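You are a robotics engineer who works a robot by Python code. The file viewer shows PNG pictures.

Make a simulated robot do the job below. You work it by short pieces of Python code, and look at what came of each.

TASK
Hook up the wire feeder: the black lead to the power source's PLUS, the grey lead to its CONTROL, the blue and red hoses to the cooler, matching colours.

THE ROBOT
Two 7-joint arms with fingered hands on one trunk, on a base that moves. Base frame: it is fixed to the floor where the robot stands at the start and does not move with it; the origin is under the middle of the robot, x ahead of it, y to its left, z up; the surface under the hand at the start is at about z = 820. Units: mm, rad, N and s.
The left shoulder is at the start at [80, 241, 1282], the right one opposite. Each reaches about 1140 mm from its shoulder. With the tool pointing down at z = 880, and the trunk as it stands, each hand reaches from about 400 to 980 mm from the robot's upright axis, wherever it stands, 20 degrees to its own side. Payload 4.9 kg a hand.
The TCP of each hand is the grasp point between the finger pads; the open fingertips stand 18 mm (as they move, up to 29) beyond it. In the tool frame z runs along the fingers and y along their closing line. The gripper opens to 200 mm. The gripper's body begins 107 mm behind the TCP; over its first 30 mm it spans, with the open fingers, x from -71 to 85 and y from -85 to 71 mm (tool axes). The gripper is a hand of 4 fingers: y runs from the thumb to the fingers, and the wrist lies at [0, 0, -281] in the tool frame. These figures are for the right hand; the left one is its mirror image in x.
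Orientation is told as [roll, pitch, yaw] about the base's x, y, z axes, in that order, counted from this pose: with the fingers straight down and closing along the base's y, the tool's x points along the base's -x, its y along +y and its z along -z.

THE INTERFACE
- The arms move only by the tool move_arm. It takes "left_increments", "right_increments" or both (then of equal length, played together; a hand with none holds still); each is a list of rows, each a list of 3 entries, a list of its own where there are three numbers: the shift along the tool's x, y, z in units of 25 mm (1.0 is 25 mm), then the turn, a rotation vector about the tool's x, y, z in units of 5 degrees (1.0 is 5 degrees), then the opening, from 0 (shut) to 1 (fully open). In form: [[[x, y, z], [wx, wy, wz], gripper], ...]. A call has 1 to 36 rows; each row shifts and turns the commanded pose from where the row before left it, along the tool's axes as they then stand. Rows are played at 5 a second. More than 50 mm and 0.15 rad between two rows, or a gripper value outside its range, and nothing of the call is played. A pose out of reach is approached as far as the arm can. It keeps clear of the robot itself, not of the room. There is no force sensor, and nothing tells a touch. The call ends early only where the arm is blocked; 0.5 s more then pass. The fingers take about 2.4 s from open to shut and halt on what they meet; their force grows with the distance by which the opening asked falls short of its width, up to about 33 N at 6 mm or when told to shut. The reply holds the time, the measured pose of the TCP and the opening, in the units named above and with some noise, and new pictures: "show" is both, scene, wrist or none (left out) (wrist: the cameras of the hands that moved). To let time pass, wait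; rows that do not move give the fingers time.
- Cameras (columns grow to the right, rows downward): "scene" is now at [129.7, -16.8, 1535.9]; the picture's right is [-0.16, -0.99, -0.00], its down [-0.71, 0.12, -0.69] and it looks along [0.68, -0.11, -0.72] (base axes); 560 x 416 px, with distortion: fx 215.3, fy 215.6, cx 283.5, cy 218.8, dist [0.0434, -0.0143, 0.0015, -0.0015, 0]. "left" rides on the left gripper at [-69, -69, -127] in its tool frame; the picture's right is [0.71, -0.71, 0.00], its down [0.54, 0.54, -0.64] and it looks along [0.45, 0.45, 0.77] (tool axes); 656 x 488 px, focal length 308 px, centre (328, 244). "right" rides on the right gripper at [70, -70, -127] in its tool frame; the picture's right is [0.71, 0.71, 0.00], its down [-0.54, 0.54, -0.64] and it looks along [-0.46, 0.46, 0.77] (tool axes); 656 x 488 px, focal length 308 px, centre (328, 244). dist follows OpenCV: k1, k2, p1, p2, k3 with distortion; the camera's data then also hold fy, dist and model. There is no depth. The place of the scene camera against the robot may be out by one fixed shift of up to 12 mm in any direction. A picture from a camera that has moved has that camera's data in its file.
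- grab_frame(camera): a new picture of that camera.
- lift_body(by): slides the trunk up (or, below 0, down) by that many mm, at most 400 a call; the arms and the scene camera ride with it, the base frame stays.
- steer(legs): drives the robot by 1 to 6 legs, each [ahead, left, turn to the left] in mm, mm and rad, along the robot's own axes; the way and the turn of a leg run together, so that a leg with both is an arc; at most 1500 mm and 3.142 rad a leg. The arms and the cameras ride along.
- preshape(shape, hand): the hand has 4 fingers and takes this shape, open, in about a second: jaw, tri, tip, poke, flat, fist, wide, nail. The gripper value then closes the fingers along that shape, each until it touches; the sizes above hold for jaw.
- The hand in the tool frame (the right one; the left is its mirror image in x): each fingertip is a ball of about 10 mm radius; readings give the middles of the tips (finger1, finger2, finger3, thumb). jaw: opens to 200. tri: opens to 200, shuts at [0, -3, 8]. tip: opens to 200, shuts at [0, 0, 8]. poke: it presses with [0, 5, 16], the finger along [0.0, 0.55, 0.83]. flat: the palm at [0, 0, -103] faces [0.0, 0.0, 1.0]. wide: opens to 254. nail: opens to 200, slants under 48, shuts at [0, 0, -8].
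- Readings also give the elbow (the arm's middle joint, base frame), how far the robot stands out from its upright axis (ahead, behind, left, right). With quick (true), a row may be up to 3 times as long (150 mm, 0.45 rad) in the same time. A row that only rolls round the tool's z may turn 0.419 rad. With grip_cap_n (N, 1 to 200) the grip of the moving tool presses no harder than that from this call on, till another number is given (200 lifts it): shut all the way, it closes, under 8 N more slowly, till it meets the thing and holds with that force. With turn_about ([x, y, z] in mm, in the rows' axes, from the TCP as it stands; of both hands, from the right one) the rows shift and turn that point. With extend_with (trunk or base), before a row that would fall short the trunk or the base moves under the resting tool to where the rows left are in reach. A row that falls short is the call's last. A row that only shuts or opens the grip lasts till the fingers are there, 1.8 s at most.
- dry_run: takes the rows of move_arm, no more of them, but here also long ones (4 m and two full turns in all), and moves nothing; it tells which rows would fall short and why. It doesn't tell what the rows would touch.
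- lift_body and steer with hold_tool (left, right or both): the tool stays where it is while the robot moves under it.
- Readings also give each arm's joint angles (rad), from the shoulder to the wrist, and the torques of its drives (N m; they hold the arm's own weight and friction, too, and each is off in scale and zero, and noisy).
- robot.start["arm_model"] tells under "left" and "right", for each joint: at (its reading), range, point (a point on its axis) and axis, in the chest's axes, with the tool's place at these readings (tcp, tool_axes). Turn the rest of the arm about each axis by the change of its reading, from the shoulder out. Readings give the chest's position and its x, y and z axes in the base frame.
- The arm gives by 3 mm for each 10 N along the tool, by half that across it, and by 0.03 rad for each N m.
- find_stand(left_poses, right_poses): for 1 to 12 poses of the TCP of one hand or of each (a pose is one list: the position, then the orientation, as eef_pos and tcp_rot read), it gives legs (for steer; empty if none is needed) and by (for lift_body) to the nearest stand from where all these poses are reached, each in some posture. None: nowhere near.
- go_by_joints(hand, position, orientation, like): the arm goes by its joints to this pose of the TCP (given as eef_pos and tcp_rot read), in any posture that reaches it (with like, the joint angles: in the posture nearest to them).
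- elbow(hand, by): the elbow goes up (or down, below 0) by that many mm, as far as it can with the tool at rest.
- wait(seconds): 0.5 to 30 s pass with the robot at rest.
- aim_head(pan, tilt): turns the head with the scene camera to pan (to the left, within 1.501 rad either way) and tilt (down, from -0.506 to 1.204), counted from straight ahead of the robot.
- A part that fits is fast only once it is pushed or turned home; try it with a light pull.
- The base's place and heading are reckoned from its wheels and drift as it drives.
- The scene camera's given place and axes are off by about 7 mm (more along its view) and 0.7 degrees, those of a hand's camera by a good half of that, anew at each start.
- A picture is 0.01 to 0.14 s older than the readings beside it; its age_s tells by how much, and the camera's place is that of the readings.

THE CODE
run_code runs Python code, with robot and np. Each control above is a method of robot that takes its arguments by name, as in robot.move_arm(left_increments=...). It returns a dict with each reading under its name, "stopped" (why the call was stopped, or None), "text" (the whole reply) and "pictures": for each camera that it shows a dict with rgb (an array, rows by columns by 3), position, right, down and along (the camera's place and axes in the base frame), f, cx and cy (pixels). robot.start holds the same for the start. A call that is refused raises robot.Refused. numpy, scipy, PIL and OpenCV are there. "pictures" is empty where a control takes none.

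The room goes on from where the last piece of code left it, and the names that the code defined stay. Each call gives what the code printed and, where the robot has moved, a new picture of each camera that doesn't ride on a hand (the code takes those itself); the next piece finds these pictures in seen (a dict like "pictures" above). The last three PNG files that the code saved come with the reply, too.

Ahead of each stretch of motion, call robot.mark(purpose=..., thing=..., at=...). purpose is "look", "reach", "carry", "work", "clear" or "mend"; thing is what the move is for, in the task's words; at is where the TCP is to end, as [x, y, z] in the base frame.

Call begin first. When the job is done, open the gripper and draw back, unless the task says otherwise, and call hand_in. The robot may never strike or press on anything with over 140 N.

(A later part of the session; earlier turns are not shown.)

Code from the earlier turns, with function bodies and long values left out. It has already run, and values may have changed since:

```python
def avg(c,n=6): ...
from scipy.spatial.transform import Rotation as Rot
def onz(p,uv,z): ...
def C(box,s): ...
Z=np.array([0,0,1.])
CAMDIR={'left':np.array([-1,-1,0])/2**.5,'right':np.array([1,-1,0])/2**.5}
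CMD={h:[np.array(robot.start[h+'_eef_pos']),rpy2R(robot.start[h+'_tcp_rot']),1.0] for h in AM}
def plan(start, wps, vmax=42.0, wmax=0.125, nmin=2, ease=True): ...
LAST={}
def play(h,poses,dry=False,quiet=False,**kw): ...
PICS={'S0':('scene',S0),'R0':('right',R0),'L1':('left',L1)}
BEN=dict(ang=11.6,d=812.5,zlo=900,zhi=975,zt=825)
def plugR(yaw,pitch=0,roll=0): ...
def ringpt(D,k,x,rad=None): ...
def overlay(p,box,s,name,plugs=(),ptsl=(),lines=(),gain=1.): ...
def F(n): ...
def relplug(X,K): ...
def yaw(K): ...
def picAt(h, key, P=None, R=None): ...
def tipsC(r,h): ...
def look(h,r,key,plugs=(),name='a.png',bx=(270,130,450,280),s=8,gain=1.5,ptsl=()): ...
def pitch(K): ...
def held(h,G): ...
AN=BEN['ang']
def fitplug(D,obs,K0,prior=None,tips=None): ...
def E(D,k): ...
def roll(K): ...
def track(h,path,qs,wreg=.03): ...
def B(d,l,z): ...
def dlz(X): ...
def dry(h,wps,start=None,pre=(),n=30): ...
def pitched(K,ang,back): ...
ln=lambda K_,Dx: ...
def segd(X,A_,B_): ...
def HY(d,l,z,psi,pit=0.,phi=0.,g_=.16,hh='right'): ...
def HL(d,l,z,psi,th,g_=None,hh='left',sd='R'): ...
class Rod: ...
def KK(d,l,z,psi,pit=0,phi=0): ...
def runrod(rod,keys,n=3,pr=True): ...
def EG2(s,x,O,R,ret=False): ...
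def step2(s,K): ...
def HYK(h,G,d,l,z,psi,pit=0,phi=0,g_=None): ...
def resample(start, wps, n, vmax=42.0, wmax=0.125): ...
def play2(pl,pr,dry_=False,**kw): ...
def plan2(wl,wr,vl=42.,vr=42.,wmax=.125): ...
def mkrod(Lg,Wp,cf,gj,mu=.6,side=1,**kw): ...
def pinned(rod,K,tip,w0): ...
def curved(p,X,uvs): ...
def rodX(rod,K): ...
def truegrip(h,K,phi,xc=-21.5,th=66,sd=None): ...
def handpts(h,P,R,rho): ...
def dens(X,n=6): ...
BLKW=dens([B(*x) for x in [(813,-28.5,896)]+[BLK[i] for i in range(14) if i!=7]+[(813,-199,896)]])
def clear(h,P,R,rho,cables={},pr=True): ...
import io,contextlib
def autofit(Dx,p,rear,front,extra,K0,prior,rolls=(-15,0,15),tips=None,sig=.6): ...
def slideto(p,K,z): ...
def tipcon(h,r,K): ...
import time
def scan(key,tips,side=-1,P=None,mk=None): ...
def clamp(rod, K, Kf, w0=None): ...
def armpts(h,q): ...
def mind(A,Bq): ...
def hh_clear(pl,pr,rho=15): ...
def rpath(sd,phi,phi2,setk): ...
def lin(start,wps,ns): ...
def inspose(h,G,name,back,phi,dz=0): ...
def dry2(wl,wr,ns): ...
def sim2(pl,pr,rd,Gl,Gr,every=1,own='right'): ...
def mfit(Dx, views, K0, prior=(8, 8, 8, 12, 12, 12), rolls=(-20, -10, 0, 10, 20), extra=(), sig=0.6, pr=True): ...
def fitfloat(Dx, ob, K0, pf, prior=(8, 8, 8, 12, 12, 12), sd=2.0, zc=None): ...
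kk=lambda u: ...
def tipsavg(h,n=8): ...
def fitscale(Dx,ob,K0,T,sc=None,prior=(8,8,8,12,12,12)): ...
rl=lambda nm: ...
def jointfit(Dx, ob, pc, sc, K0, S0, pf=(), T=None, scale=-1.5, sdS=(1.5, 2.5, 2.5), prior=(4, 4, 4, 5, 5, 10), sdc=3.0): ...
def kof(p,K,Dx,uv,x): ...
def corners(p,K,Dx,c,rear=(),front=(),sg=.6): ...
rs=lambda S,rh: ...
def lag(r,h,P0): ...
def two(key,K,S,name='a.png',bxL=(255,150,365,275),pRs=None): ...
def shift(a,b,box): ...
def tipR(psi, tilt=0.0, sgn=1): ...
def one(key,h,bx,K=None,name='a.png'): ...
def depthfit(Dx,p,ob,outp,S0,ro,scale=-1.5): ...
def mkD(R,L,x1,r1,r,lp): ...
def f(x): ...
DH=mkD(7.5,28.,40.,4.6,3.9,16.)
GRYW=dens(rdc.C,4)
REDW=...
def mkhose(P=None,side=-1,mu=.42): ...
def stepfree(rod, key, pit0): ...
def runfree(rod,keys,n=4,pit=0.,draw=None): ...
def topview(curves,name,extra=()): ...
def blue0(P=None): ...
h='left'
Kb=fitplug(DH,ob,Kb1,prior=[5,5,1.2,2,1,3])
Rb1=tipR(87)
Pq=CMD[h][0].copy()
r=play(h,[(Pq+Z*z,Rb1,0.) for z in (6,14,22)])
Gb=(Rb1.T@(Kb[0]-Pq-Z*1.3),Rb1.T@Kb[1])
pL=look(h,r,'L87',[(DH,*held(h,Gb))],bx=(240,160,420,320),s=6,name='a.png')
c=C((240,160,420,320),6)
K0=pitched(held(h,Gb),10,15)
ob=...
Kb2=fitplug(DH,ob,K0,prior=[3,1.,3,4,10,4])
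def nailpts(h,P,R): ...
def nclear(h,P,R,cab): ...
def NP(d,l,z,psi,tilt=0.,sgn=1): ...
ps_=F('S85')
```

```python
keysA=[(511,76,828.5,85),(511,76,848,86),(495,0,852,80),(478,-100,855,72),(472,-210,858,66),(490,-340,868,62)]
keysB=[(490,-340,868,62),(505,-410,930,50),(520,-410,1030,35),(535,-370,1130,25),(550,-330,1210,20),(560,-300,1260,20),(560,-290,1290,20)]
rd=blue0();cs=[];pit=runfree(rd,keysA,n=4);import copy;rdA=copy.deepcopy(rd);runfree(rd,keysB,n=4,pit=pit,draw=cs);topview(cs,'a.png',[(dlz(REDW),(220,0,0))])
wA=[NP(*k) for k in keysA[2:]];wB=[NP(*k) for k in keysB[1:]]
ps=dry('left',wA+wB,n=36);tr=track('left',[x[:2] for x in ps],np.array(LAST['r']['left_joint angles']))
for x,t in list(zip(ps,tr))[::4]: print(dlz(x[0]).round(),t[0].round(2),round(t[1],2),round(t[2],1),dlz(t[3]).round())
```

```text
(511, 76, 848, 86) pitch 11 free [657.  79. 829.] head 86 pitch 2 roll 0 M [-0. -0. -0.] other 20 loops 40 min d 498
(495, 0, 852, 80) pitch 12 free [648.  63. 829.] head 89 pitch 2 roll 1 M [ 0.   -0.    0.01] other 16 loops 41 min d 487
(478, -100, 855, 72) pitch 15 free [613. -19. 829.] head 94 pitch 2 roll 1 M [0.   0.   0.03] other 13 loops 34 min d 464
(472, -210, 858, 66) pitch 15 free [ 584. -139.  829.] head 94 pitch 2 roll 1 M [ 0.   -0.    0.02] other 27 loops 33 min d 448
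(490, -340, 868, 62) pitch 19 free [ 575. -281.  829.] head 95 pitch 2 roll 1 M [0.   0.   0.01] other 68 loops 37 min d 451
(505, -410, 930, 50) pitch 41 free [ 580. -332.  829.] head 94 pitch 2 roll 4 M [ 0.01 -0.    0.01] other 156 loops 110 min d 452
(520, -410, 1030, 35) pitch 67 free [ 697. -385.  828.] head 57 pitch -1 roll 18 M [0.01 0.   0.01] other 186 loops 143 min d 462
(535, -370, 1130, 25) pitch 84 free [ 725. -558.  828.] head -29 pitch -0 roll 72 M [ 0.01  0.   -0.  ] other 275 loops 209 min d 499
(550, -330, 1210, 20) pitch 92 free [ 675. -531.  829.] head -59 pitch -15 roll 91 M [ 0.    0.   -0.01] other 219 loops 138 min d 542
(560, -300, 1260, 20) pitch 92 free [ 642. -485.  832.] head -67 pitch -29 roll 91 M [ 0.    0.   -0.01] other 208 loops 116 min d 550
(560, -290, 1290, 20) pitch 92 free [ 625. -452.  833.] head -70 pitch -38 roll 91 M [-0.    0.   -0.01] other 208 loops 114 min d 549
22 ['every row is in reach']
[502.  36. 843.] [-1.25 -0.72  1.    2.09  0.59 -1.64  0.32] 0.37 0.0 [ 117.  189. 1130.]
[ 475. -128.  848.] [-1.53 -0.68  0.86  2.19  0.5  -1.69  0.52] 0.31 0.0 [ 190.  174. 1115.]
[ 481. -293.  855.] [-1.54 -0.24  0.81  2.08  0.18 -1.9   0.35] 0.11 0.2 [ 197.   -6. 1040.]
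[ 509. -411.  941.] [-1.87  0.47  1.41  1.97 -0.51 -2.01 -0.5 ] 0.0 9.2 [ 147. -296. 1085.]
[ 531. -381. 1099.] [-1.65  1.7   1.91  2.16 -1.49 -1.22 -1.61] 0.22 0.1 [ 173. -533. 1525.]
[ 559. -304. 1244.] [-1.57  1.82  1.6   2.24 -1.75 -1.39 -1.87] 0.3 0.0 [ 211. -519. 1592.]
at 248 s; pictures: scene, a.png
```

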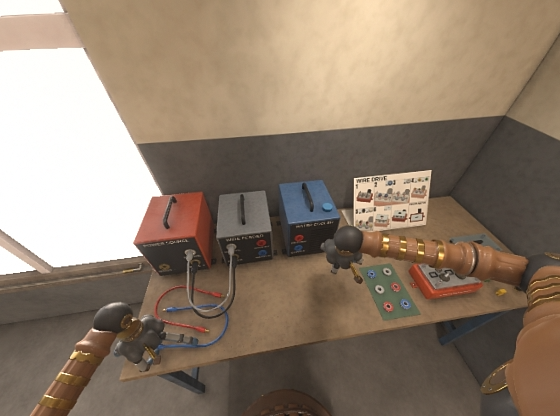

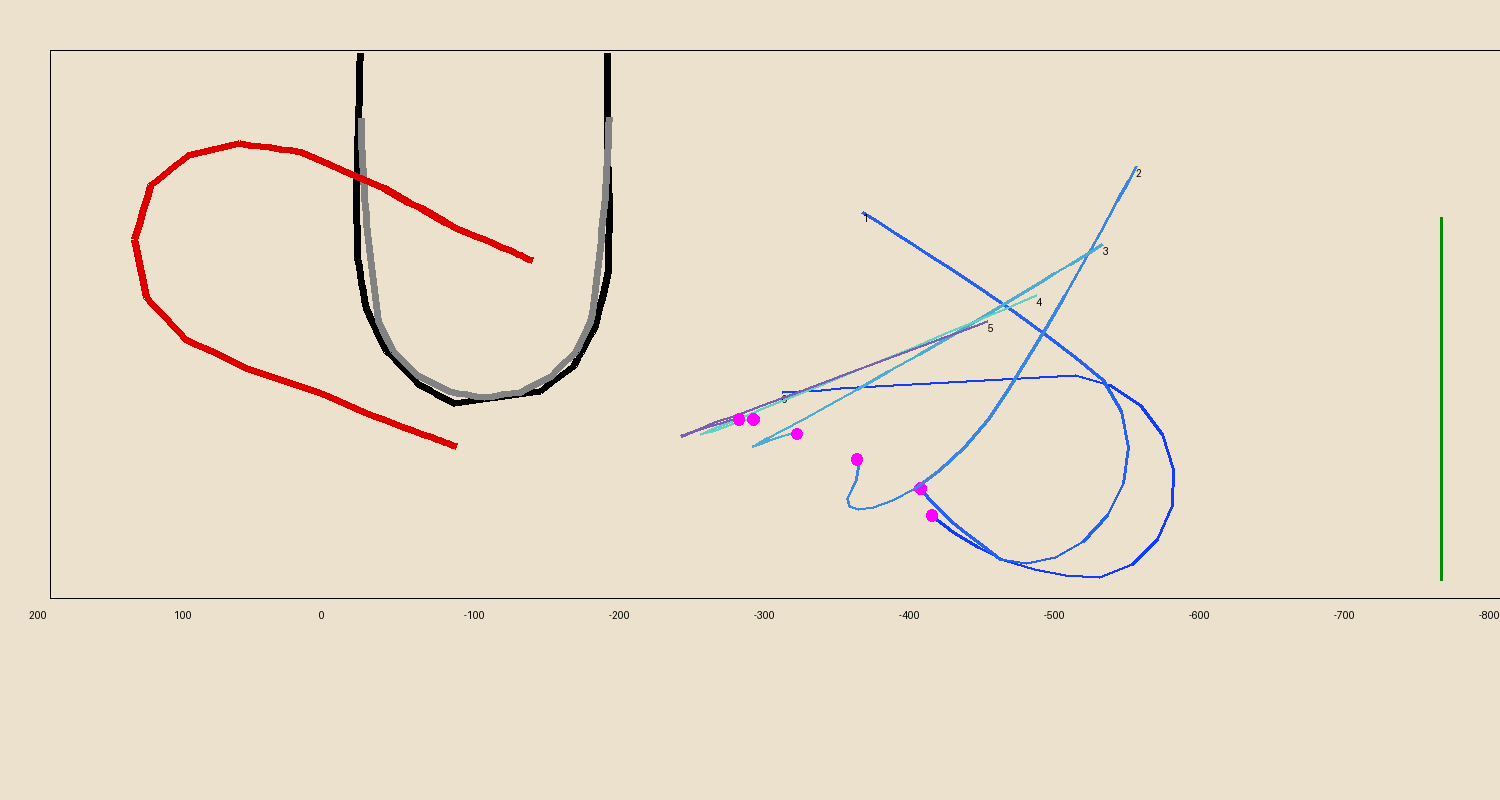

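```python
def hang(d,l,z,psi,spin=0.,P=None,side=-1):
    # plug nose-up in the hinge; spin: turned in the U's plane
    R=plugR(AN+psi,90)@Rot.from_euler('z',spin,degrees=True).as_matrix();K=(B(d,l,z)+R[:,0]*16,R);rd=mkhose(P,side,mu=0.);rd.w[:,2]=-rd.rest*.4
    Pq,pl_,_=rd.shape(rd.w,K[0]/1000,R);X=np.r_[Pq,pl_];rd.prev=(X,np.zeros(len(X)));zt=BEN['zt'];BEN['zt']=0
    rd.step(K);rd.step(K);BEN['zt']=zt;return rd,K,rodX(rd,K)
for sp in (20,0,-30,-60,-90):
    rd,K,Kf=hang(560,-250,1300,30,sp);print(sp,dlz(Kf[0]).round(),'head %.0f pitch %.0f roll %.0f'%(yaw(Kf)-AN,pitch(Kf),roll(Kf)),rd.M.round(3))
for Lg in (.13,.2): rd,K,Kf=hang(560,-250,1300,30,0,[Lg,.1,.9,1.1]);print(Lg,dlz(Kf[0]).round(),'head %.0f pitch %.0f roll %.0f'%(yaw(Kf)-AN,pitch(Kf),roll(Kf)),rd.M.round(3))
```

```text
20 [ 650. -406.  813.] head -60 pitch -48 roll 90 [-0.   -0.   -0.03]
0 [ 627. -367.  810.] head -60 pitch -49 roll 90 [ 0.   -0.   -0.01]
-30 [ 594. -309.  822.] head -60 pitch -51 roll 90 [-0.    0.    0.02]
-60 [ 564. -257.  853.] head -60 pitch -53 roll 90 [ 0.   -0.    0.05]
-90 [ 540. -215.  900.] head -60 pitch -54 roll 90 [-0.   -0.    0.07]
0.13 [ 594. -309.  760.] head -60 pitch -71 roll 90 [ 0.  0. -0.]
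0.2 [ 654. -414.  869.] head -60 pitch -31 roll 90 [ 0.    0.   -0.02]
at 248 s; pictures: none, as the robot has not moved
```

```python
ql=np.array(LAST['r']['left_joint angles'])
def NPk(k): return NP(k[0],k[1],k[2],k[3],k[4])
A5=[(495,0,852,80,3),(478,-100,855,72,8),(472,-210,858,66,12),(490,-335,870,60,16)]
for Bk in ([(510,-385,935,48,32),(535,-370,1035,33,50),(565,-320,1140,25,62),(590,-270,1250,25,68),(610,-240,1340,30,70)],
           [(510,-385,935,48,32),(535,-370,1035,33,50),(565,-320,1140,28,58),(585,-260,1250,35,60),(590,-225,1340,42,60)]):
    ps=dry('left',[NPk(k) for k in A5+Bk],n=36);tr=track('left',[x[:2] for x in ps],ql)
    for x,t in list(zip(ps,tr))[::3]+[(ps[-1],tr[-1])]: print(dlz(x[0]).round(),t[0].round(2),round(t[1],2),round(t[2],1),'elbow',dlz(t[3]).round(),'wrist',dlz(x[0]-x[1][:,2]*281).round())
```

```text
25 ['left hand would fall short: row 12, 13 (row 12: joint 1, 6 at its end (1 is at the shoulder); short by 31.0 mm and 0.122 rad; another posture of the arm reaches the last pose; with extend_with the robot looks for a place from which the rows are in reach)']
[503.  37. 843.] [-1.26 -0.72  1.    2.1   0.56 -1.65  0.33] 0.36 0.0 elbow [ 119.  189. 1130.] wrist [ 502.   30. 1124.]
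[481. -83. 847.] [-1.54 -0.73  0.85  2.2   0.42 -1.72  0.58] 0.29 0.1 elbow [ 192.  191. 1128.] wrist [ 470. -117. 1126.]
[ 473. -204.  850.] [-1.54 -0.4   0.74  2.15  0.08 -1.93  0.45] 0.08 0.2 elbow [ 193.   63. 1058.] wrist [ 449. -257. 1125.]
[ 488. -324.  861.] [-1.43 -0.08  0.57  1.98 -0.23 -1.99  0.26] 0.01 0.2 elbow [ 191.  -82. 1032.] wrist [ 452. -389. 1132.]
[ 511. -382.  925.] [-1.86  0.13  0.92  1.89 -0.71 -2.01 -0.06] 0.0 1.0 elbow [ 176. -176. 1041.] wrist [ 416. -491. 1165.]
[ 535. -372. 1010.] [-1.56  0.07  0.46  2.01 -0.96 -1.99 -0.31] 0.01 0.2 elbow [ 188. -154. 1037.] wrist [ 367. -491. 1201.]
[ 566. -327. 1117.] [-1.5  -0.01  0.41  2.24 -1.14 -1.87 -0.61] 0.14 0.1 elbow [ 188. -120. 1033.] wrist [ 345. -432. 1256.]
[ 591. -276. 1225.] [-1.52  0.06  0.52  2.42 -1.23 -1.77 -0.89] 0.14 0.1 elbow [ 193. -145. 1036.] wrist [ 356. -384. 1334.]
[ 616. -236. 1337.] [-1.47  0.35  0.62  2.48 -1.37 -1.66 -1.23] 0.09 0.1 elbow [ 211. -267. 1072.] wrist [ 387. -369. 1434.]
[ 616. -236. 1337.] [-1.47  0.35  0.62  2.48 -1.37 -1.66 -1.23] 0.09 0.1 elbow [ 211. -267. 1072.] wrist [ 387. -369. 1434.]
25 ['every row is in reach']
[502.  37. 843.] [-1.26 -0.72  1.    2.1   0.56 -1.65  0.33] 0.36 0.0 elbow [ 119.  189. 1130.] wrist [ 502.   29. 1124.]
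[481. -84. 847.] [-1.54 -0.72  0.85  2.2   0.41 -1.72  0.58] 0.28 0.1 elbow [ 192.  190. 1128.] wrist [ 470. -118. 1126.]
[ 473. -205.  851.] [-1.54 -0.4   0.74  2.15  0.08 -1.93  0.45] 0.08 0.2 elbow [ 193.   61. 1057.] wrist [ 449. -258. 1125.]
[ 489. -326.  861.] [-1.43 -0.07  0.57  1.98 -0.23 -1.99  0.26] 0.01 0.2 elbow [ 192.  -84. 1032.] wrist [ 452. -391. 1132.]
[ 512. -382.  926.] [-1.86  0.13  0.91  1.89 -0.72 -2.01 -0.07] 0.0 1.0 elbow [ 176. -176. 1041.] wrist [ 415. -492. 1166.]
[ 535. -372. 1010.] [-1.55  0.06  0.45  2.02 -0.96 -1.99 -0.31] 0.02 0.1 elbow [ 188. -152. 1037.] wrist [ 365. -490. 1200.]
[ 567. -326. 1119.] [-1.53  0.04  0.46  2.24 -1.13 -1.91 -0.63] 0.1 0.1 elbow [ 190. -139. 1035.] wrist [ 358. -438. 1270.]
[ 587. -267. 1224.] [-1.57  0.21  0.65  2.38 -1.29 -1.87 -0.95] 0.13 0.1 elbow [ 194. -210. 1050.] wrist [ 385. -401. 1366.]
[ 595. -221. 1336.] [-1.55  0.57  0.77  2.41 -1.56 -1.71 -1.26] 0.15 0.1 elbow [ 202. -353. 1122.] wrist [ 414. -383. 1477.]
[ 595. -221. 1336.] [-1.55  0.57  0.77  2.41 -1.56 -1.71 -1.26] 0.15 0.1 elbow [ 202. -353. 1122.] wrist [ 414. -383. 1477.]
at 248 s; pictures: scene
```

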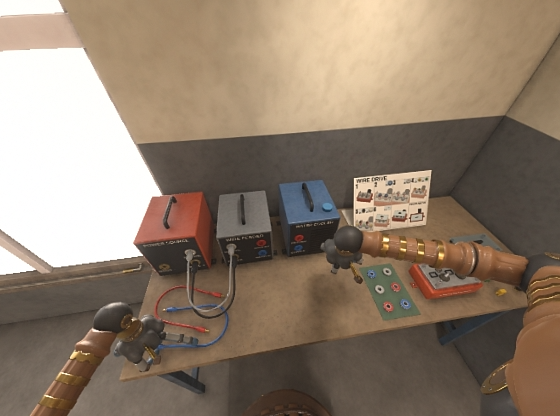

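```python
A5=[(495,0,852,80,0),(478,-100,855,72,0),(472,-200,858,62,3),(478,-280,872,46,8)]
Bk=[(495,-315,925,32,22),(520,-315,1020,22,42),(555,-290,1130,20,58),(590,-255,1245,25,64),(610,-230,1340,32,66)]
rd=blue0();cs=[];pit=runfree(rd,[(511,76,828.5,85),(511,76,848,86)]+[k[:4] for k in A5+Bk],n=4,draw=cs);topview(cs,'a.png',[(dlz(REDW),(220,0,0))])
ps=dry('left',[NPk(k) for k in A5+Bk],n=36);tr=track('left',[x[:2] for x in ps],ql)
for x,t in list(zip(ps,tr))[::2]+[(ps[-1],tr[-1])]: print(dlz(x[0]).round(),t[0].round(2),round(t[1],2),round(t[2],1),'elbow',dlz(t[3]).round(),nclear('left',x[0],x[1],{'l':np.r_[BLKW,GRYW]}))
```

```text
(511, 76, 848, 86) pitch 11 free [657.  79. 829.] head 86 pitch 2 roll 0 M [-0. -0. -0.] other 20 loops 40 min d 498
(495, 0, 852, 80) pitch 12 free [648.  63. 829.] head 89 pitch 2 roll 1 M [ 0.   -0.    0.01] other 16 loops 41 min d 487
(478, -100, 855, 72) pitch 15 free [613. -19. 829.] head 94 pitch 2 roll 1 M [0.   0.   0.03] other 13 loops 34 min d 464
(472, -200, 858, 62) pitch 15 free [ 584. -133.  829.] head 92 pitch 2 roll 1 M [ 0.   -0.    0.03] other 27 loops 33 min d 442
(478, -280, 872, 46) pitch 21 free [ 570. -227.  829.] head 86 pitch 2 roll 1 M [ 0.   -0.    0.02] other 52 loops 35 min d 414
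(495, -315, 925, 32) pitch 42 free [ 569. -244.  829.] head 87 pitch 2 roll 3 M [0.01 0.   0.02] other 114 loops 64 min d 417
(520, -315, 1020, 22) pitch 65 free [ 685. -326.  828.] head 48 pitch -0 roll 15 M [0.01 0.   0.01] other 118 loops 78 min d 439
(555, -290, 1130, 20) pitch 82 free [ 717. -486.  828.] head -32 pitch -0 roll 70 M [ 0.01  0.   -0.01] other 205 loops 135 min d 507
(590, -255, 1245, 25) pitch 91 free [ 685. -447.  831.] head -64 pitch -24 roll 90 M [-0.    0.   -0.01] other 158 loops 65 min d 577
(610, -230, 1340, 32) pitch 91 free [ 682. -344.  852.] head -59 pitch -49 roll 90 M [-0.    0.   -0.01] other 162 loops 61 min d 587
24 ['every row is in reach']
[503.  37. 843.] [-1.25 -0.72  1.01  2.09  0.59 -1.64  0.31] 0.37 0.0 elbow [ 117.  189. 1130.] {'bench': 12, 'l': 68}
[487. -43. 846.] [-1.34 -0.7   0.9   2.16  0.53 -1.67  0.39] 0.34 0.0 elbow [ 139.  184. 1123.] {'bench': 15, 'l': 28}
[ 475. -123.  848.] [-1.53 -0.68  0.86  2.19  0.5  -1.69  0.51] 0.32 0.0 elbow [ 190.  177. 1117.] {'bench': 17, 'l': 30}
[ 472. -204.  851.] [-1.57 -0.48  0.81  2.17  0.3  -1.83  0.39] 0.18 0.1 elbow [ 199.   95. 1071.] {'bench': 13, 'l': 25}
[ 477. -272.  862.] [-1.54 -0.29  0.73  2.13  0.07 -1.92  0.12] 0.09 0.2 elbow [ 194.   11. 1043.] {'bench': 15, 'l': 13}
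[ 489. -305.  891.] [-1.46 -0.18  0.59  2.13 -0.18 -1.96 -0.11] 0.04 0.2 elbow [ 187.  -37. 1035.] {'bench': 26, 'l': 41}
[ 504. -315.  938.] [-1.21 -0.14  0.28  2.19 -0.46 -1.96 -0.32] 0.05 0.2 elbow [ 172.  -61. 1032.] {'bench': 48, 'l': 86}
[ 520. -314.  997.] [-0.89 -0.14 -0.1   2.27 -0.73 -1.89 -0.5 ] 0.12 0.2 elbow [ 152.  -72. 1032.] {'bench': 84, 'l': 153}
[ 543. -302. 1073.] [-0.59 -0.15 -0.42  2.35 -0.96 -1.79 -0.65] 0.22 0.1 elbow [ 137.  -84. 1033.] {'bench': 140, 'l': 194}
[ 568. -282. 1148.] [-0.39 -0.1  -0.59  2.42 -1.08 -1.76 -0.79] 0.14 0.1 elbow [ 151. -103. 1033.] {'bench': 205, 'l': 187}
[ 591. -258. 1222.] [-0.43  0.05 -0.54  2.48 -1.13 -1.86 -0.92] 0.09 0.2 elbow [ 213. -129. 1036.] {'bench': 275, 'l': 208}
[ 609. -236. 1298.] [-1.03  0.23  0.14  2.49 -1.25 -1.87 -1.15] 0.08 0.2 elbow [ 248. -206. 1056.] {'bench': 349, 'l': 255}
[ 616. -226. 1337.] [-1.3   0.38  0.47  2.48 -1.36 -1.77 -1.27] 0.09 0.1 elbow [ 239. -273. 1079.] {'bench': 387, 'l': 284}
at 248 s; pictures: scene, a.png
```

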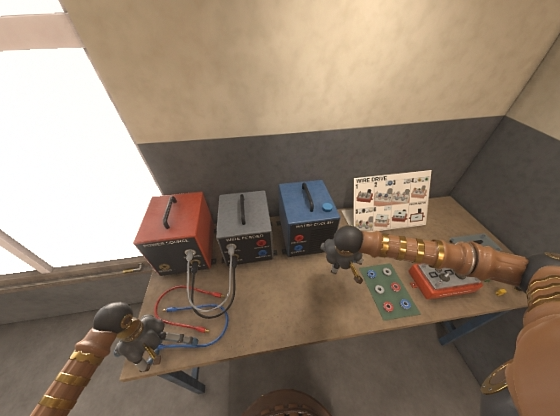

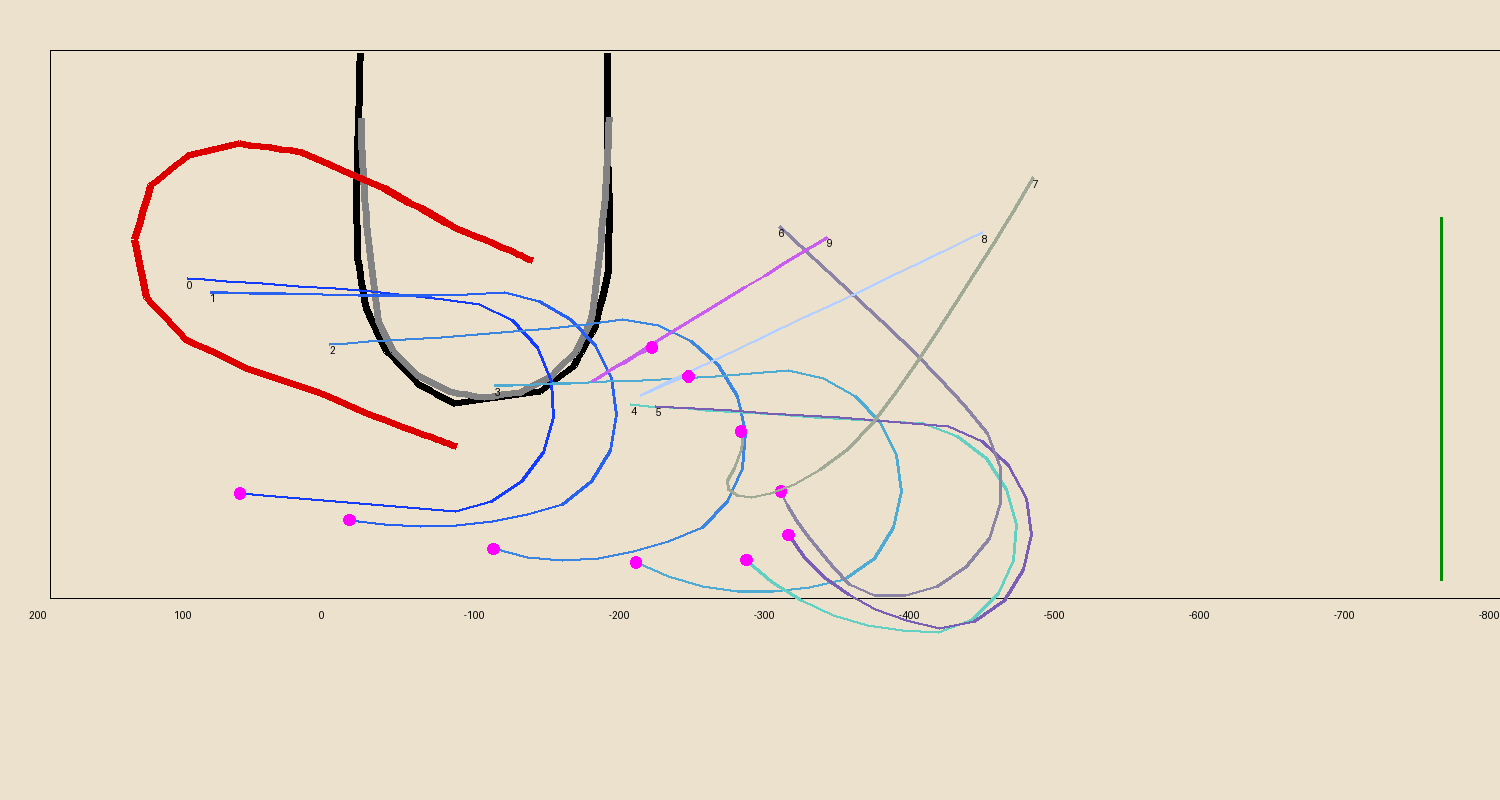

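```python
A5=[(495,0,852,80,0),(477,-100,855,72,0),(471,-200,858,63,3),(478,-292,872,50,8)]
ps=plan(CMD['left'],[NPk(k) for k in A5],vmax=26,wmax=.08);x=play('left',ps,dry=True)
if 'every row' in x['text']: r=play('left',ps,grip_cap_n=8)
```

```text
16 ['every row is in reach']
left t 252.3 stopped None pos [ 530.  -175.2  863.5] err [ 1.21 -0.91 -1.07] rot err deg [-0.01 -0.19  0.12] w 11.4
  q [-1.576, -0.237, 0.745, 2.105, 0.021, -1.944, 0.159] elbow [190.3, 36.7, 1035.3] chest z 1479.5
  tips [[-115.7, -0.5, 6.3], [0.5, 15.2, -9.4], [115.8, 0.1, 6.2], [-0.2, -14.2, -8.1]]
at 252 s; pictures: scene
```

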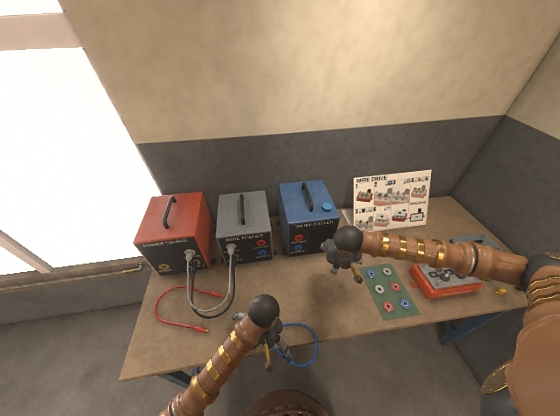

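```python
rd=blue0();pit=runfree(rd,[(511,76,828.5,85),(511,76,848,86)]+[k[:4] for k in A5],n=4);rdA=copy.deepcopy(rd)
Gb=(np.array([16.,0,-7.5]),np.diag([1.,-1,-1]));Kp=pitched(held('left',Gb),pit-8,16)
pL=look('left',r,'L88',[(DH,*Kp)],bx=(240,160,420,320),s=6,name='a.png')
PICS['S88']=('scene',avg('scene',4));overlay(F('S88'),(130,240,370,400),6,'b.png',lines=list(zip(rd.X[:-1],rd.X[1:])))
overlay(pL,(0,0,656,488),2,'c.png',gain=1.3)
```

```text
(511, 76, 848, 86) pitch 11 free [657.  79. 829.] head 86 pitch 2 roll 0 M [-0. -0. -0.] other 20 loops 40 min d 498
(495, 0, 852, 80) pitch 12 free [648.  63. 829.] head 89 pitch 2 roll 1 M [ 0.   -0.    0.01] other 16 loops 41 min d 487
(477, -100, 855, 72) pitch 15 free [613. -19. 829.] head 94 pitch 2 roll 1 M [0.   0.   0.03] other 13 loops 34 min d 463
(471, -200, 858, 63) pitch 15 free [ 584. -132.  829.] head 93 pitch 2 roll 1 M [ 0.   -0.    0.03] other 27 loops 33 min d 443
(478, -292, 872, 50) pitch 21 free [ 569. -238.  829.] head 88 pitch 2 roll 1 M [ 0.   -0.    0.02] other 54 loops 35 min d 420
  cam-derived err [-0.01 -1.11 -2.91]
at 252 s; pictures: a.png, b.png, c.png
```

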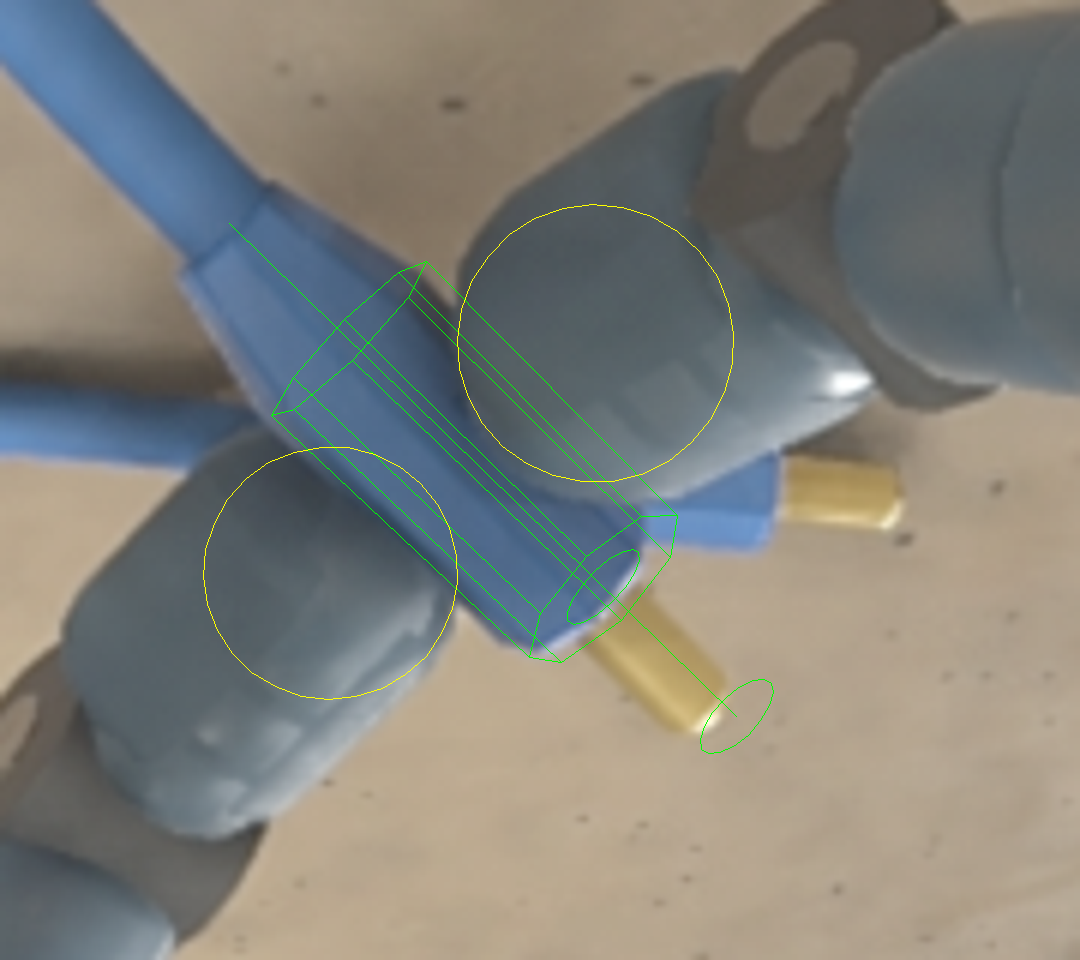

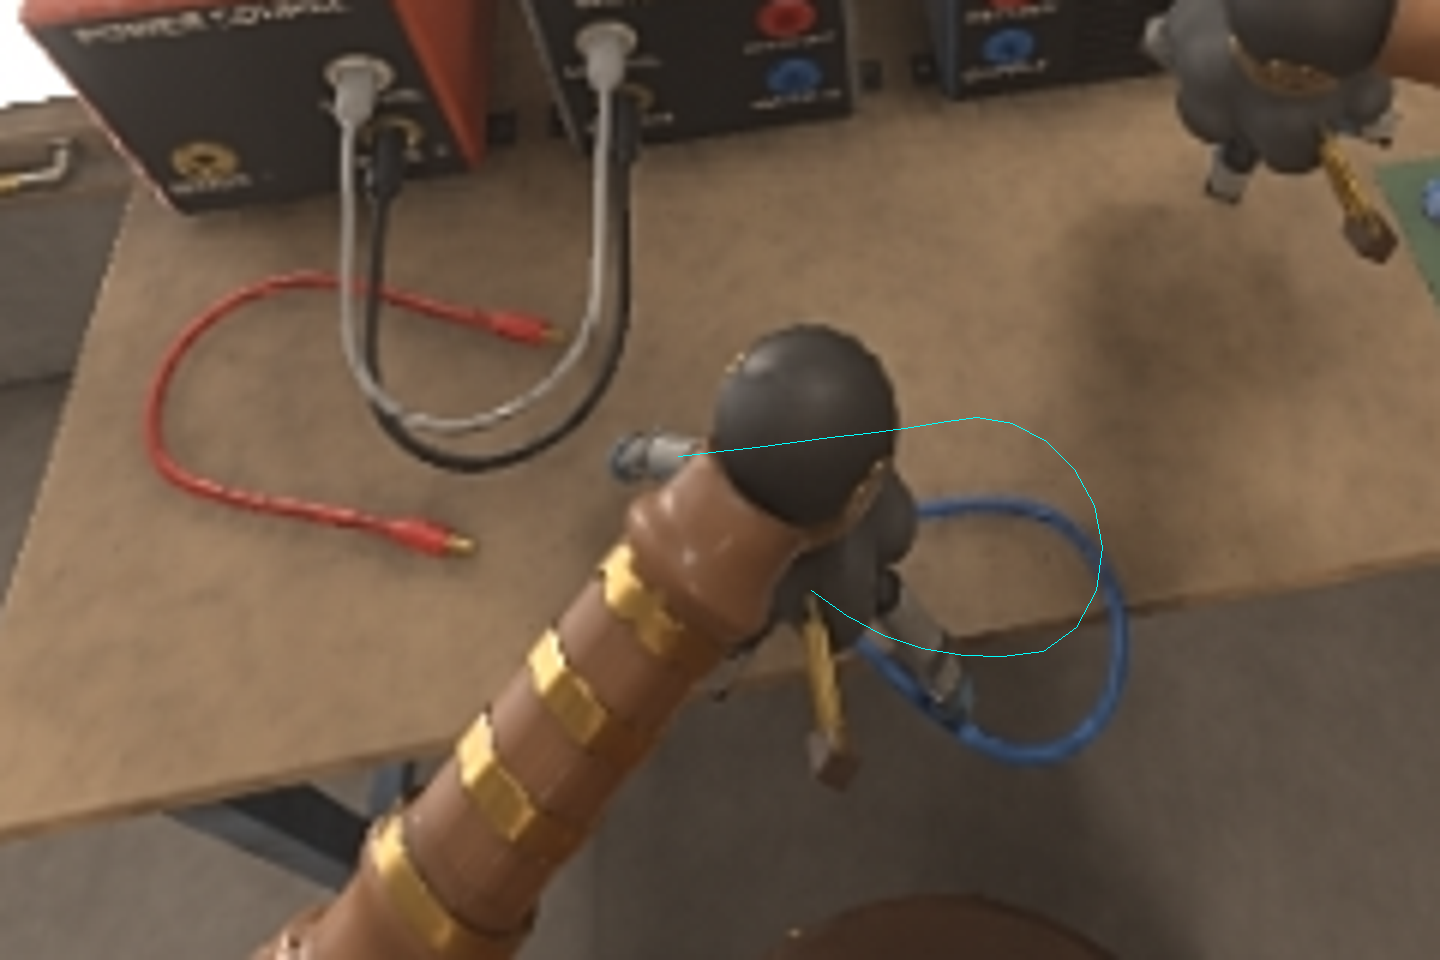

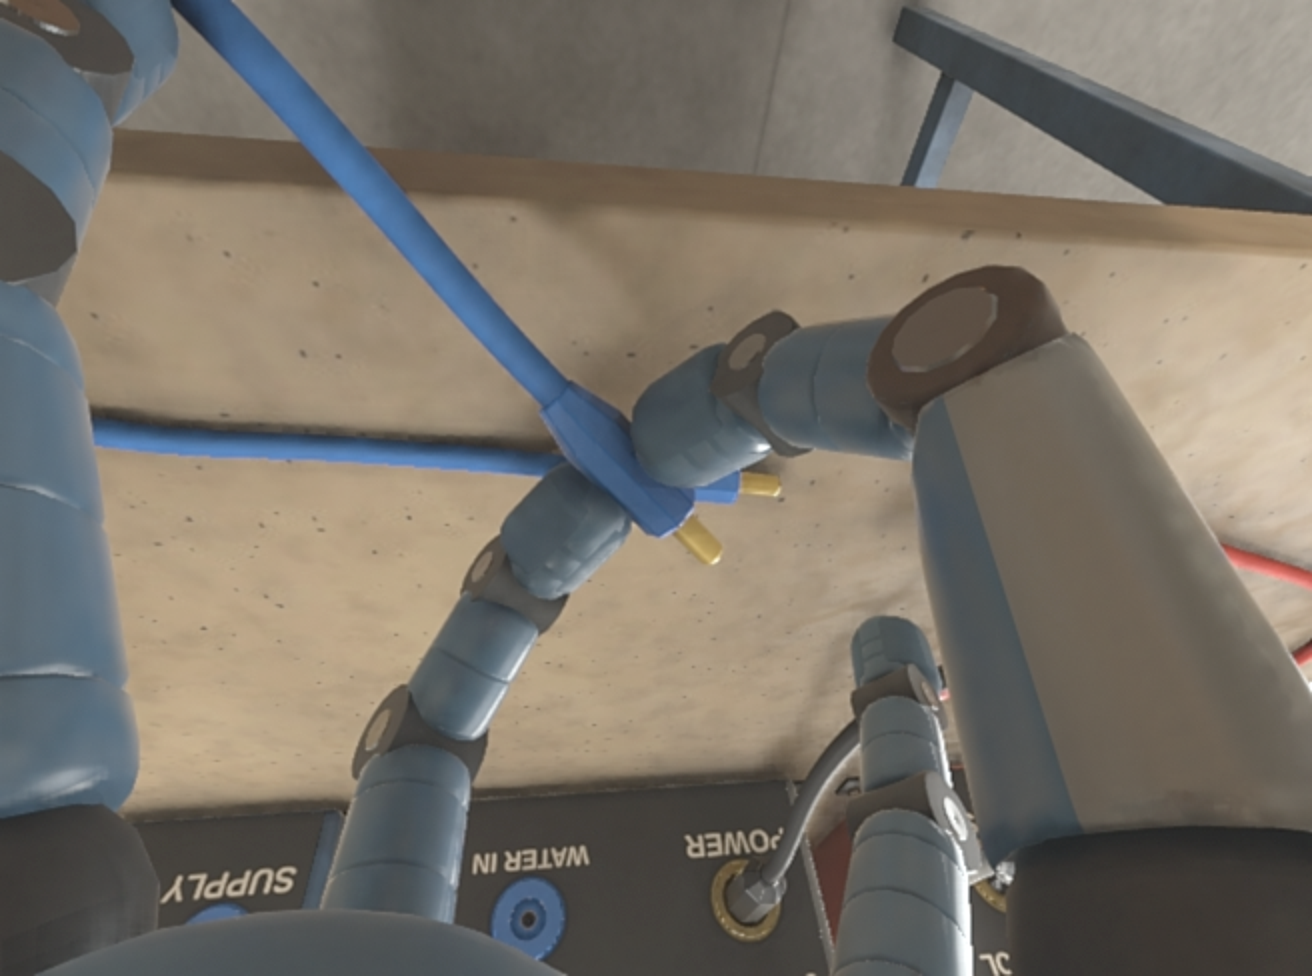

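```python
pS=F('S88');cS=C((130,240,370,400),6);cL=C((0,0,656,488),2)
uS=np.array([cS(*u) for u in [(865,650),(910,695),(975,742),(1035,755),(1090,730),(1118,670),(1115,600),(1080,535),(1020,507),(930,510)]])
uL=np.array([cL(*u) for u in [(200,5),(330,160),(450,290),(100,433),(300,445),(540,465)]])
print(dlz(onz(pL,cL(740,487),828.5)),dlz(onz(pL,cL(100,433),825)))
b2o=onz(pL,cL(740,487),828.5)
def quiet(f,*a,**k):
    with contextlib.redirect_stdout(io.StringIO()): return f(*a,**k)
res={}
for Lg,mu in ((.2,.42),(.24,.42),(.28,.42),(.2,.25),(.24,.6)):
    rd=mkhose([Lg,.1,.9,1.1],mu=mu);rd.init(KK(513.5,89.3,828.5,85.3),B(658,92,828.5),B(653,38,828.5),[B(488,-80,825),B(570,-163,825),B(640,-80,825)])
    pit=quiet(runfree,rd,[(511,76,828.5,85),(511,76,848,86)]+[k[:4] for k in A5],n=4);res[Lg,mu]=(rd,pit)
    print(Lg,mu,'pit %.0f'%pit,dlz(rd.X[-2]).round(),curved(pS,dens(rd.X,3),uS).round(1),curved(pL,dens(rd.X,3),uL).round(0))
```

```text
[ 528.24 -248.39  828.5 ] [ 509.29 -438.53  825.  ]
0.2 0.42 pit 18 [ 588. -279.  829.] [  3.2   6.4  10.4  10.6   8.5   3.2  -2.3  -6.8 -10.6 -12.8] [ 55.  23.   6. -39. -47. -33.]
0.24 0.42 pit 16 [ 612. -327.  828.] [  2.9   5.4   7.5   6.1   2.8  -2.4  -6.5  -8.6  -9.7 -15.6] [ 47.  21.   7. -38. -58. -32.]
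0.28 0.42 pit 15 [ 625. -366.  828.] [  2.8   4.8   5.9   3.5  -0.5  -6.1  -9.   -9.4 -10.7 -19. ] [ 43.  21.   8. -45. -73. -32.]
0.2 0.25 pit 18 [ 610. -323.  829.] [  2.8   5.3   7.6   6.3   3.2  -1.8  -6.2  -8.4  -9.6 -15.1] [ 44.  19.   6. -36. -56. -33.]
0.24 0.6 pit 17 [ 598. -296.  828.] [  3.1   6.    9.3   8.8   6.2   0.9  -3.8  -7.6 -10.1 -13.7] [ 52.  23.   7. -38. -51. -33.]
at 252 s; pictures: none, as the robot has not moved
```

```python
print(dlz(np.array([onz(pS,u,828) for u in uS])).round())
print(dlz(np.array([onz(pL,u,z) for u,z in zip(uL,(840,850,858,825,825,825))])).round())
for key in ((.2,.42),): print(dlz(res[key][0].X[::2]).round())
for Lg,mu,cf in ((.24,1.,1.),(.3,1.,1.),(.3,2.,1.),(.24,1.5,1.)):
    rd=mkhose([Lg,.1,cf,1.1],mu=mu);rd.init(KK(513.5,89.3,828.5,85.3),B(658,92,828.5),B(653,38,828.5),[B(488,-80,825),B(570,-163,825),B(640,-80,825)])
    pit=quiet(runfree,rd,[(511,76,828.5,85),(511,76,848,86)]+[k[:4] for k in A5],n=4);res[Lg,mu]=(rd,pit)
    print(Lg,mu,'pit %.0f'%pit,dlz(rd.X[-2]).round(),curved(pS,dens(rd.X,3),uS).round(1),curved(pL,dens(rd.X,3),uL).round(0))
```

```text
[[ 438. -335.  828.]
 [ 411. -359.  828.]
 [ 382. -393.  828.]
 [ 370. -426.  828.]
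 [ 377. -460.  828.]
 [ 403. -485.  828.]
 [ 440. -493.  828.]
 [ 479. -480.  828.]
 [ 502. -445.  828.]
 [ 509. -387.  828.]]
[[ 404. -366.  840.]
 [ 423. -348.  850.]
 [ 443. -329.  858.]
 [ 509. -439.  825.]
 [ 513. -387.  825.]
 [ 521. -316.  825.]]
[[ 465. -308.  865.]
 [ 437. -347.  850.]
 [ 415. -390.  837.]
 [ 400. -437.  828.]
 [ 415. -484.  824.]
 [ 458. -508.  824.]
 [ 507. -500.  825.]
 [ 540. -464.  825.]
 [ 553. -415.  825.]
 [ 566. -367.  826.]
 [ 578. -318.  827.]
 [ 584. -294.  828.]
 [ 591. -267.  829.]]
0.24 1.0 pit 18 [ 536. -244.  828.] [ 3.4  7.1 11.9 13.  11.3  6.2  0.8 -4.1 -8.8 -8.3] [ 63.  27.   8. -34. -33. -20.]
0.3 1.0 pit 16 [ 567. -295.  828.] [ 2.8  5.   6.4  4.4  1.4 -2.9 -5.2 -5.4 -4.6 -7.5] [ 43.  20.   7. -17. -30. -32.]
0.3 2.0 pit 16 [ 544. -260.  828.] [ 3.   5.7  8.7  8.   5.8  1.5 -1.8 -4.1 -6.2 -6. ] [ 50.  23.   8. -24. -24. -21.]
0.24 1.5 pit 20 [ 532. -209.  828.] [  4.2   9.6  17.2  21.1  20.3  15.4   8.4   0.6  -8.4 -15.1] [ 89.  37.   9. -43. -61. -33.]
at 252 s; pictures: none, as the robot has not moved
```

```python
def simA(x,n=3):
    Lg,mu,cf,dy=x;rd=mkhose([Lg,.1,cf,1.1],mu=mu);rd.init(KK(513.5,89.3,828.5,85.3),B(658,92,828.5),B(653,38,828.5),[B(488,-80,825),B(570,-163,825),B(640,-80,825)])
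    pit=quiet(runfree,rd,[(511,76,848,86)]+[k[:3]+(k[3]+dy,) for k in A5],n=n,pit=10);return rd,pit
def cost(rd): return np.r_[curved(pS,dens(rd.X,3),uS)*4.3,curved(pL,dens(rd.X,3),uL)*.6,(rd.X[-2]-b2o)[:2]*1.5]
t0=time.time();out=[]
for x in [(.24,1.,1.,-5),(.3,1.5,1.,-5),(.3,2.5,1.,-5),(.35,3,1.,-5),(.2,.6,1.1,-5),(.24,1.,1.1,-5),(.2,.5,1.2,-5),(.17,.4,1.2,-5),(.24,.8,1.2,-3)]:
    rd,pit=simA(x);e=cost(rd);print(x,'pit %.0f rms %.1f'%(pit,np.sqrt((e**2).mean())),e.round());out.append(rd)
print(time.time()-t0)
PICS['R88']=('right',avg('right',3));overlay(picAt('right','R88'),(0,0,656,488),2,'a.png')
```

```text
(0.24, 1.0, 1.0, -5) pit 18 rms 16.7 [  7.  17.  32.  32.  26.  11.  -1. -11. -22. -21.  21.   5.  -2. -11. -11.  -7.   7.   2.]
(0.3, 1.5, 1.0, -5) pit 20 rms 20.0 [  6.  18.  34.  35.  30.  14.  -0. -15. -29. -28.  20.   4.  -3. -18. -17. -12.  19.   0.]
(0.3, 2.5, 1.0, -5) pit 42 rms 62.2 [  9.  39.  83. 109. 114.  94.  65.  26. -19. -81.  56.   9. -11. -31. -57. -26.   6.  87.]
(0.35, 3, 1.0, -5) pit 31 rms 58.3 [  7.  33.  75. 101. 106.  88.  59.  22. -21. -86.  48.   6.  -9. -32. -58. -25. -15.  75.]
(0.2, 0.6, 1.1, -5) pit 26 rms 16.8 [  4.  12.  23.  23.  22.  13.   5.  -0.  -8.   1.   8.  -4.  -7.  -6.   1.  13. -53.   4.]
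(0.24, 1.0, 1.1, -5) pit 22 rms 16.2 [  4.  13.  23.  21.  19.  10.   2.  -2.  -8.   2.  11.  -1.  -5.  -6.   1.  12. -52.  -0.]
(0.2, 0.5, 1.2, -5) pit 24 rms 28.9 [   3.    8.   11.    7.    7.    4.    7.   11.   14.   29.    3.   -5.   -6.   10.   23.  -23. -110.   -9.]
(0.17, 0.4, 1.2, -5) pit 27 rms 28.8 [   2.    9.   16.   17.   18.   14.    9.   11.    6.   20.    2.   -7.   -8.    5.   17.  -24. -110.    1.]
(0.24, 0.8, 1.2, -3) pit 21 rms 28.4 [   6.   13.   18.   13.   10.    4.    2.    5.    8.   25.   12.    2.   -2.    6.   20.  -22. -108.  -15.]
23.001071453094482
at 252 s; pictures: a.png
```

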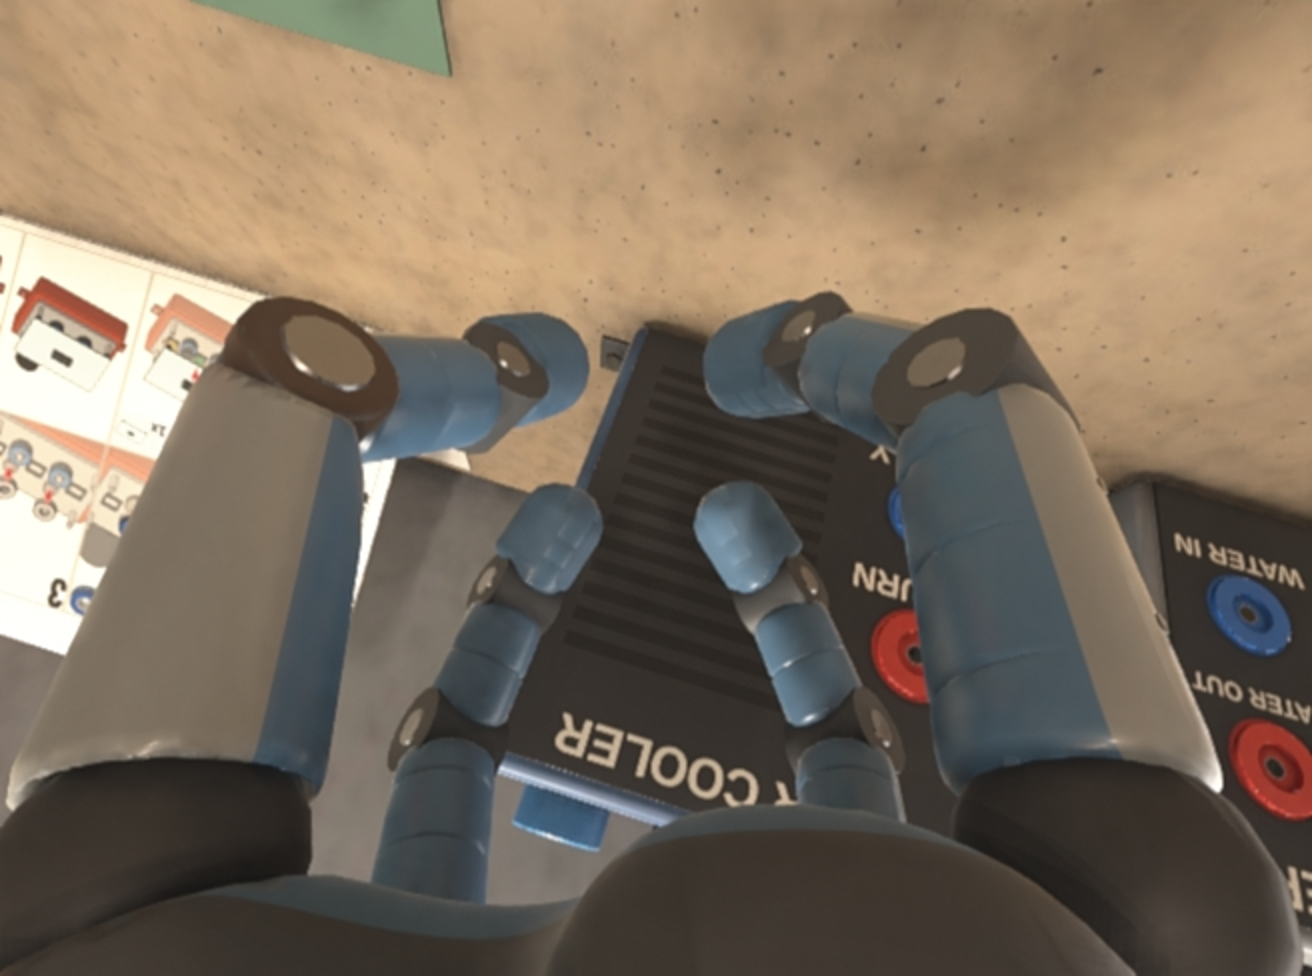

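```python
Bk=[(500,-315,925,36,22),(522,-315,1010,26,42),(545,-300,1100,22,56)]
cs=[]
for i in (0,4,7):
    rd=copy.deepcopy(out[i]);rd.mu=.5;print(i);runfree(rd,[k[:3]+(k[3]-4,) for k in A5[-1:]+Bk],n=4,pit=20,draw=cs)
topview(cs,'a.png',[(dlz(REDW),(220,0,0))])
```

```text
0
(500, -315, 925, 32) pitch 35 free [ 592. -312.  828.] head 65 pitch -2 roll -2 M [ 0.01 -0.    0.04] other 155 loops 103 min d 386
(522, -315, 1010, 22) pitch 53 free [ 668. -435.  846.] head 15 pitch 3 roll 18 M [0.01 0.   0.01] other 175 loops 138 min d 398
(545, -300, 1100, 18) pitch 75 free [ 643. -532.  887.] head -43 pitch 16 roll 61 M [ 0.01  0.   -0.03] other 212 loops 155 min d 471
4
(500, -315, 925, 32) pitch 39 free [ 498. -251.  828.] head 97 pitch -2 roll -7 M [ 0.01 -0.    0.02] other 133 loops 115 min d 398
(522, -315, 1010, 22) pitch 59 free [ 638. -302.  828.] head 52 pitch -2 roll 9 M [0.01 0.   0.01] other 127 loops 89 min d 413
(545, -300, 1100, 18) pitch 75 free [ 689. -470.  830.] head -20 pitch -2 roll 50 M [ 0.01  0.   -0.01] other 171 loops 136 min d 459
7
(500, -315, 925, 32) pitch 43 free [ 458. -241.  828.] head 105 pitch -0 roll -10 M [0.   0.   0.01] other 143 loops 141 min d 396
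(522, -315, 1010, 22) pitch 62 free [ 539. -224.  828.] head 89 pitch -1 roll 2 M [ 0.01 -0.    0.  ] other 107 loops 76 min d 421
(545, -300, 1100, 18) pitch 78 free [ 721. -324.  828.] head 18 pitch -2 roll 42 M [ 0.01  0.   -0.01] other 83 loops 57 min d 463
at 252 s; pictures: a.png
```

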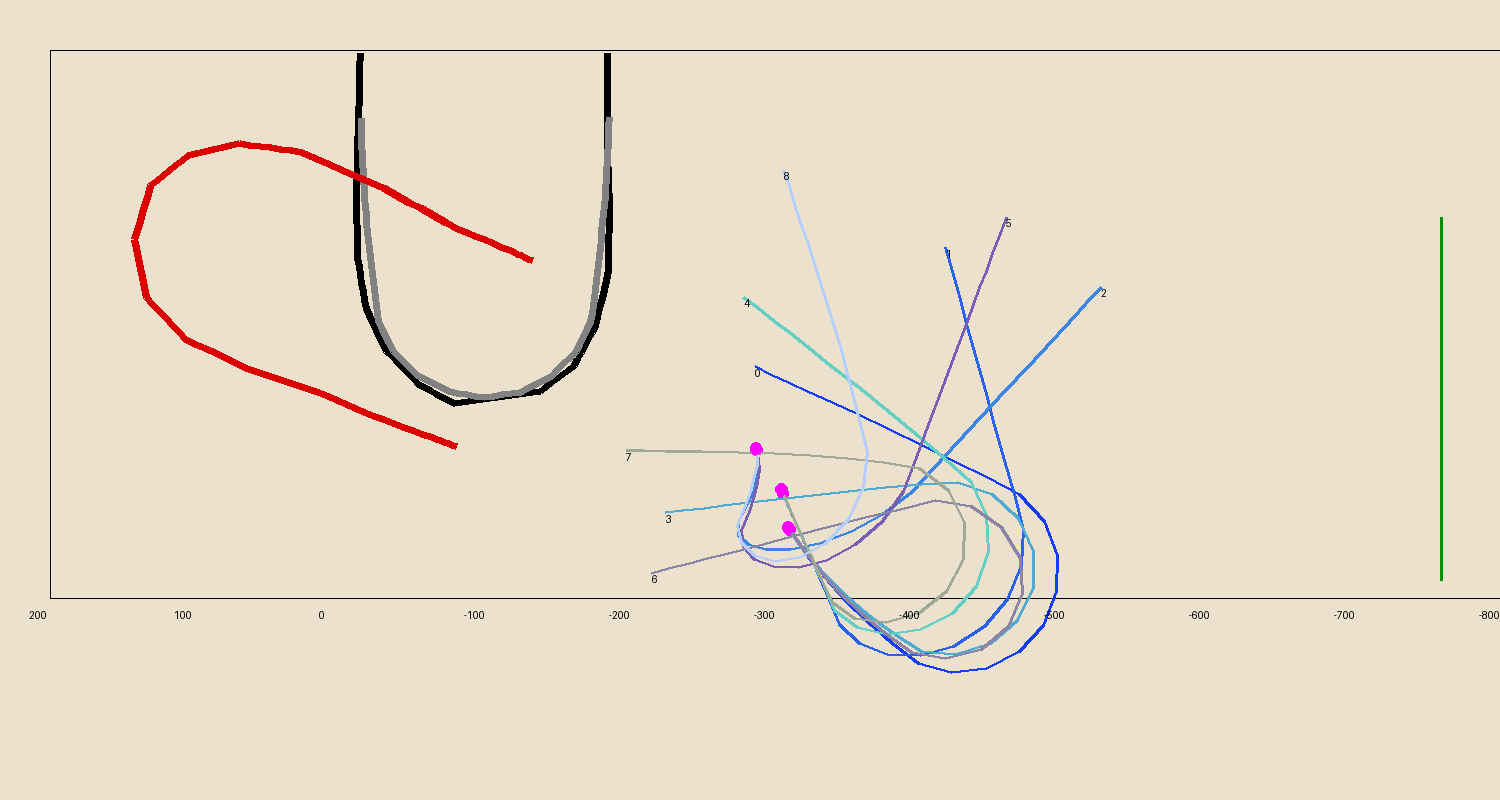

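```python
ps=plan(CMD['left'],[NPk(k) for k in Bk],vmax=22,wmax=.08);x=play('left',ps,dry=True)
if 'every row' in x['text']:
    robot.mark(purpose='carry',thing='blue hose',at=[float(x) for x in B(600,-240,1300)]);r=play('left',ps)
```

```text
16 ['every row is in reach']
left t 255.9 stopped None pos [ 600.7 -165.  1094. ] err [ 0.23 -0.8  -1.81] rot err deg [ 0.11 -0.1   0.01] w 11.3
  q [-1.539, -0.127, 0.435, 2.342, -1.0, -1.892, -0.581] elbow [192.1, -17.3, 1032.4] chest z 1480.8
  tips [[-115.7, -0.5, 6.3], [-0.5, 15.2, -8.2], [115.8, 0.1, 6.2], [-0.2, -14.2, -8.1]]
at 256 s; pictures: scene
```

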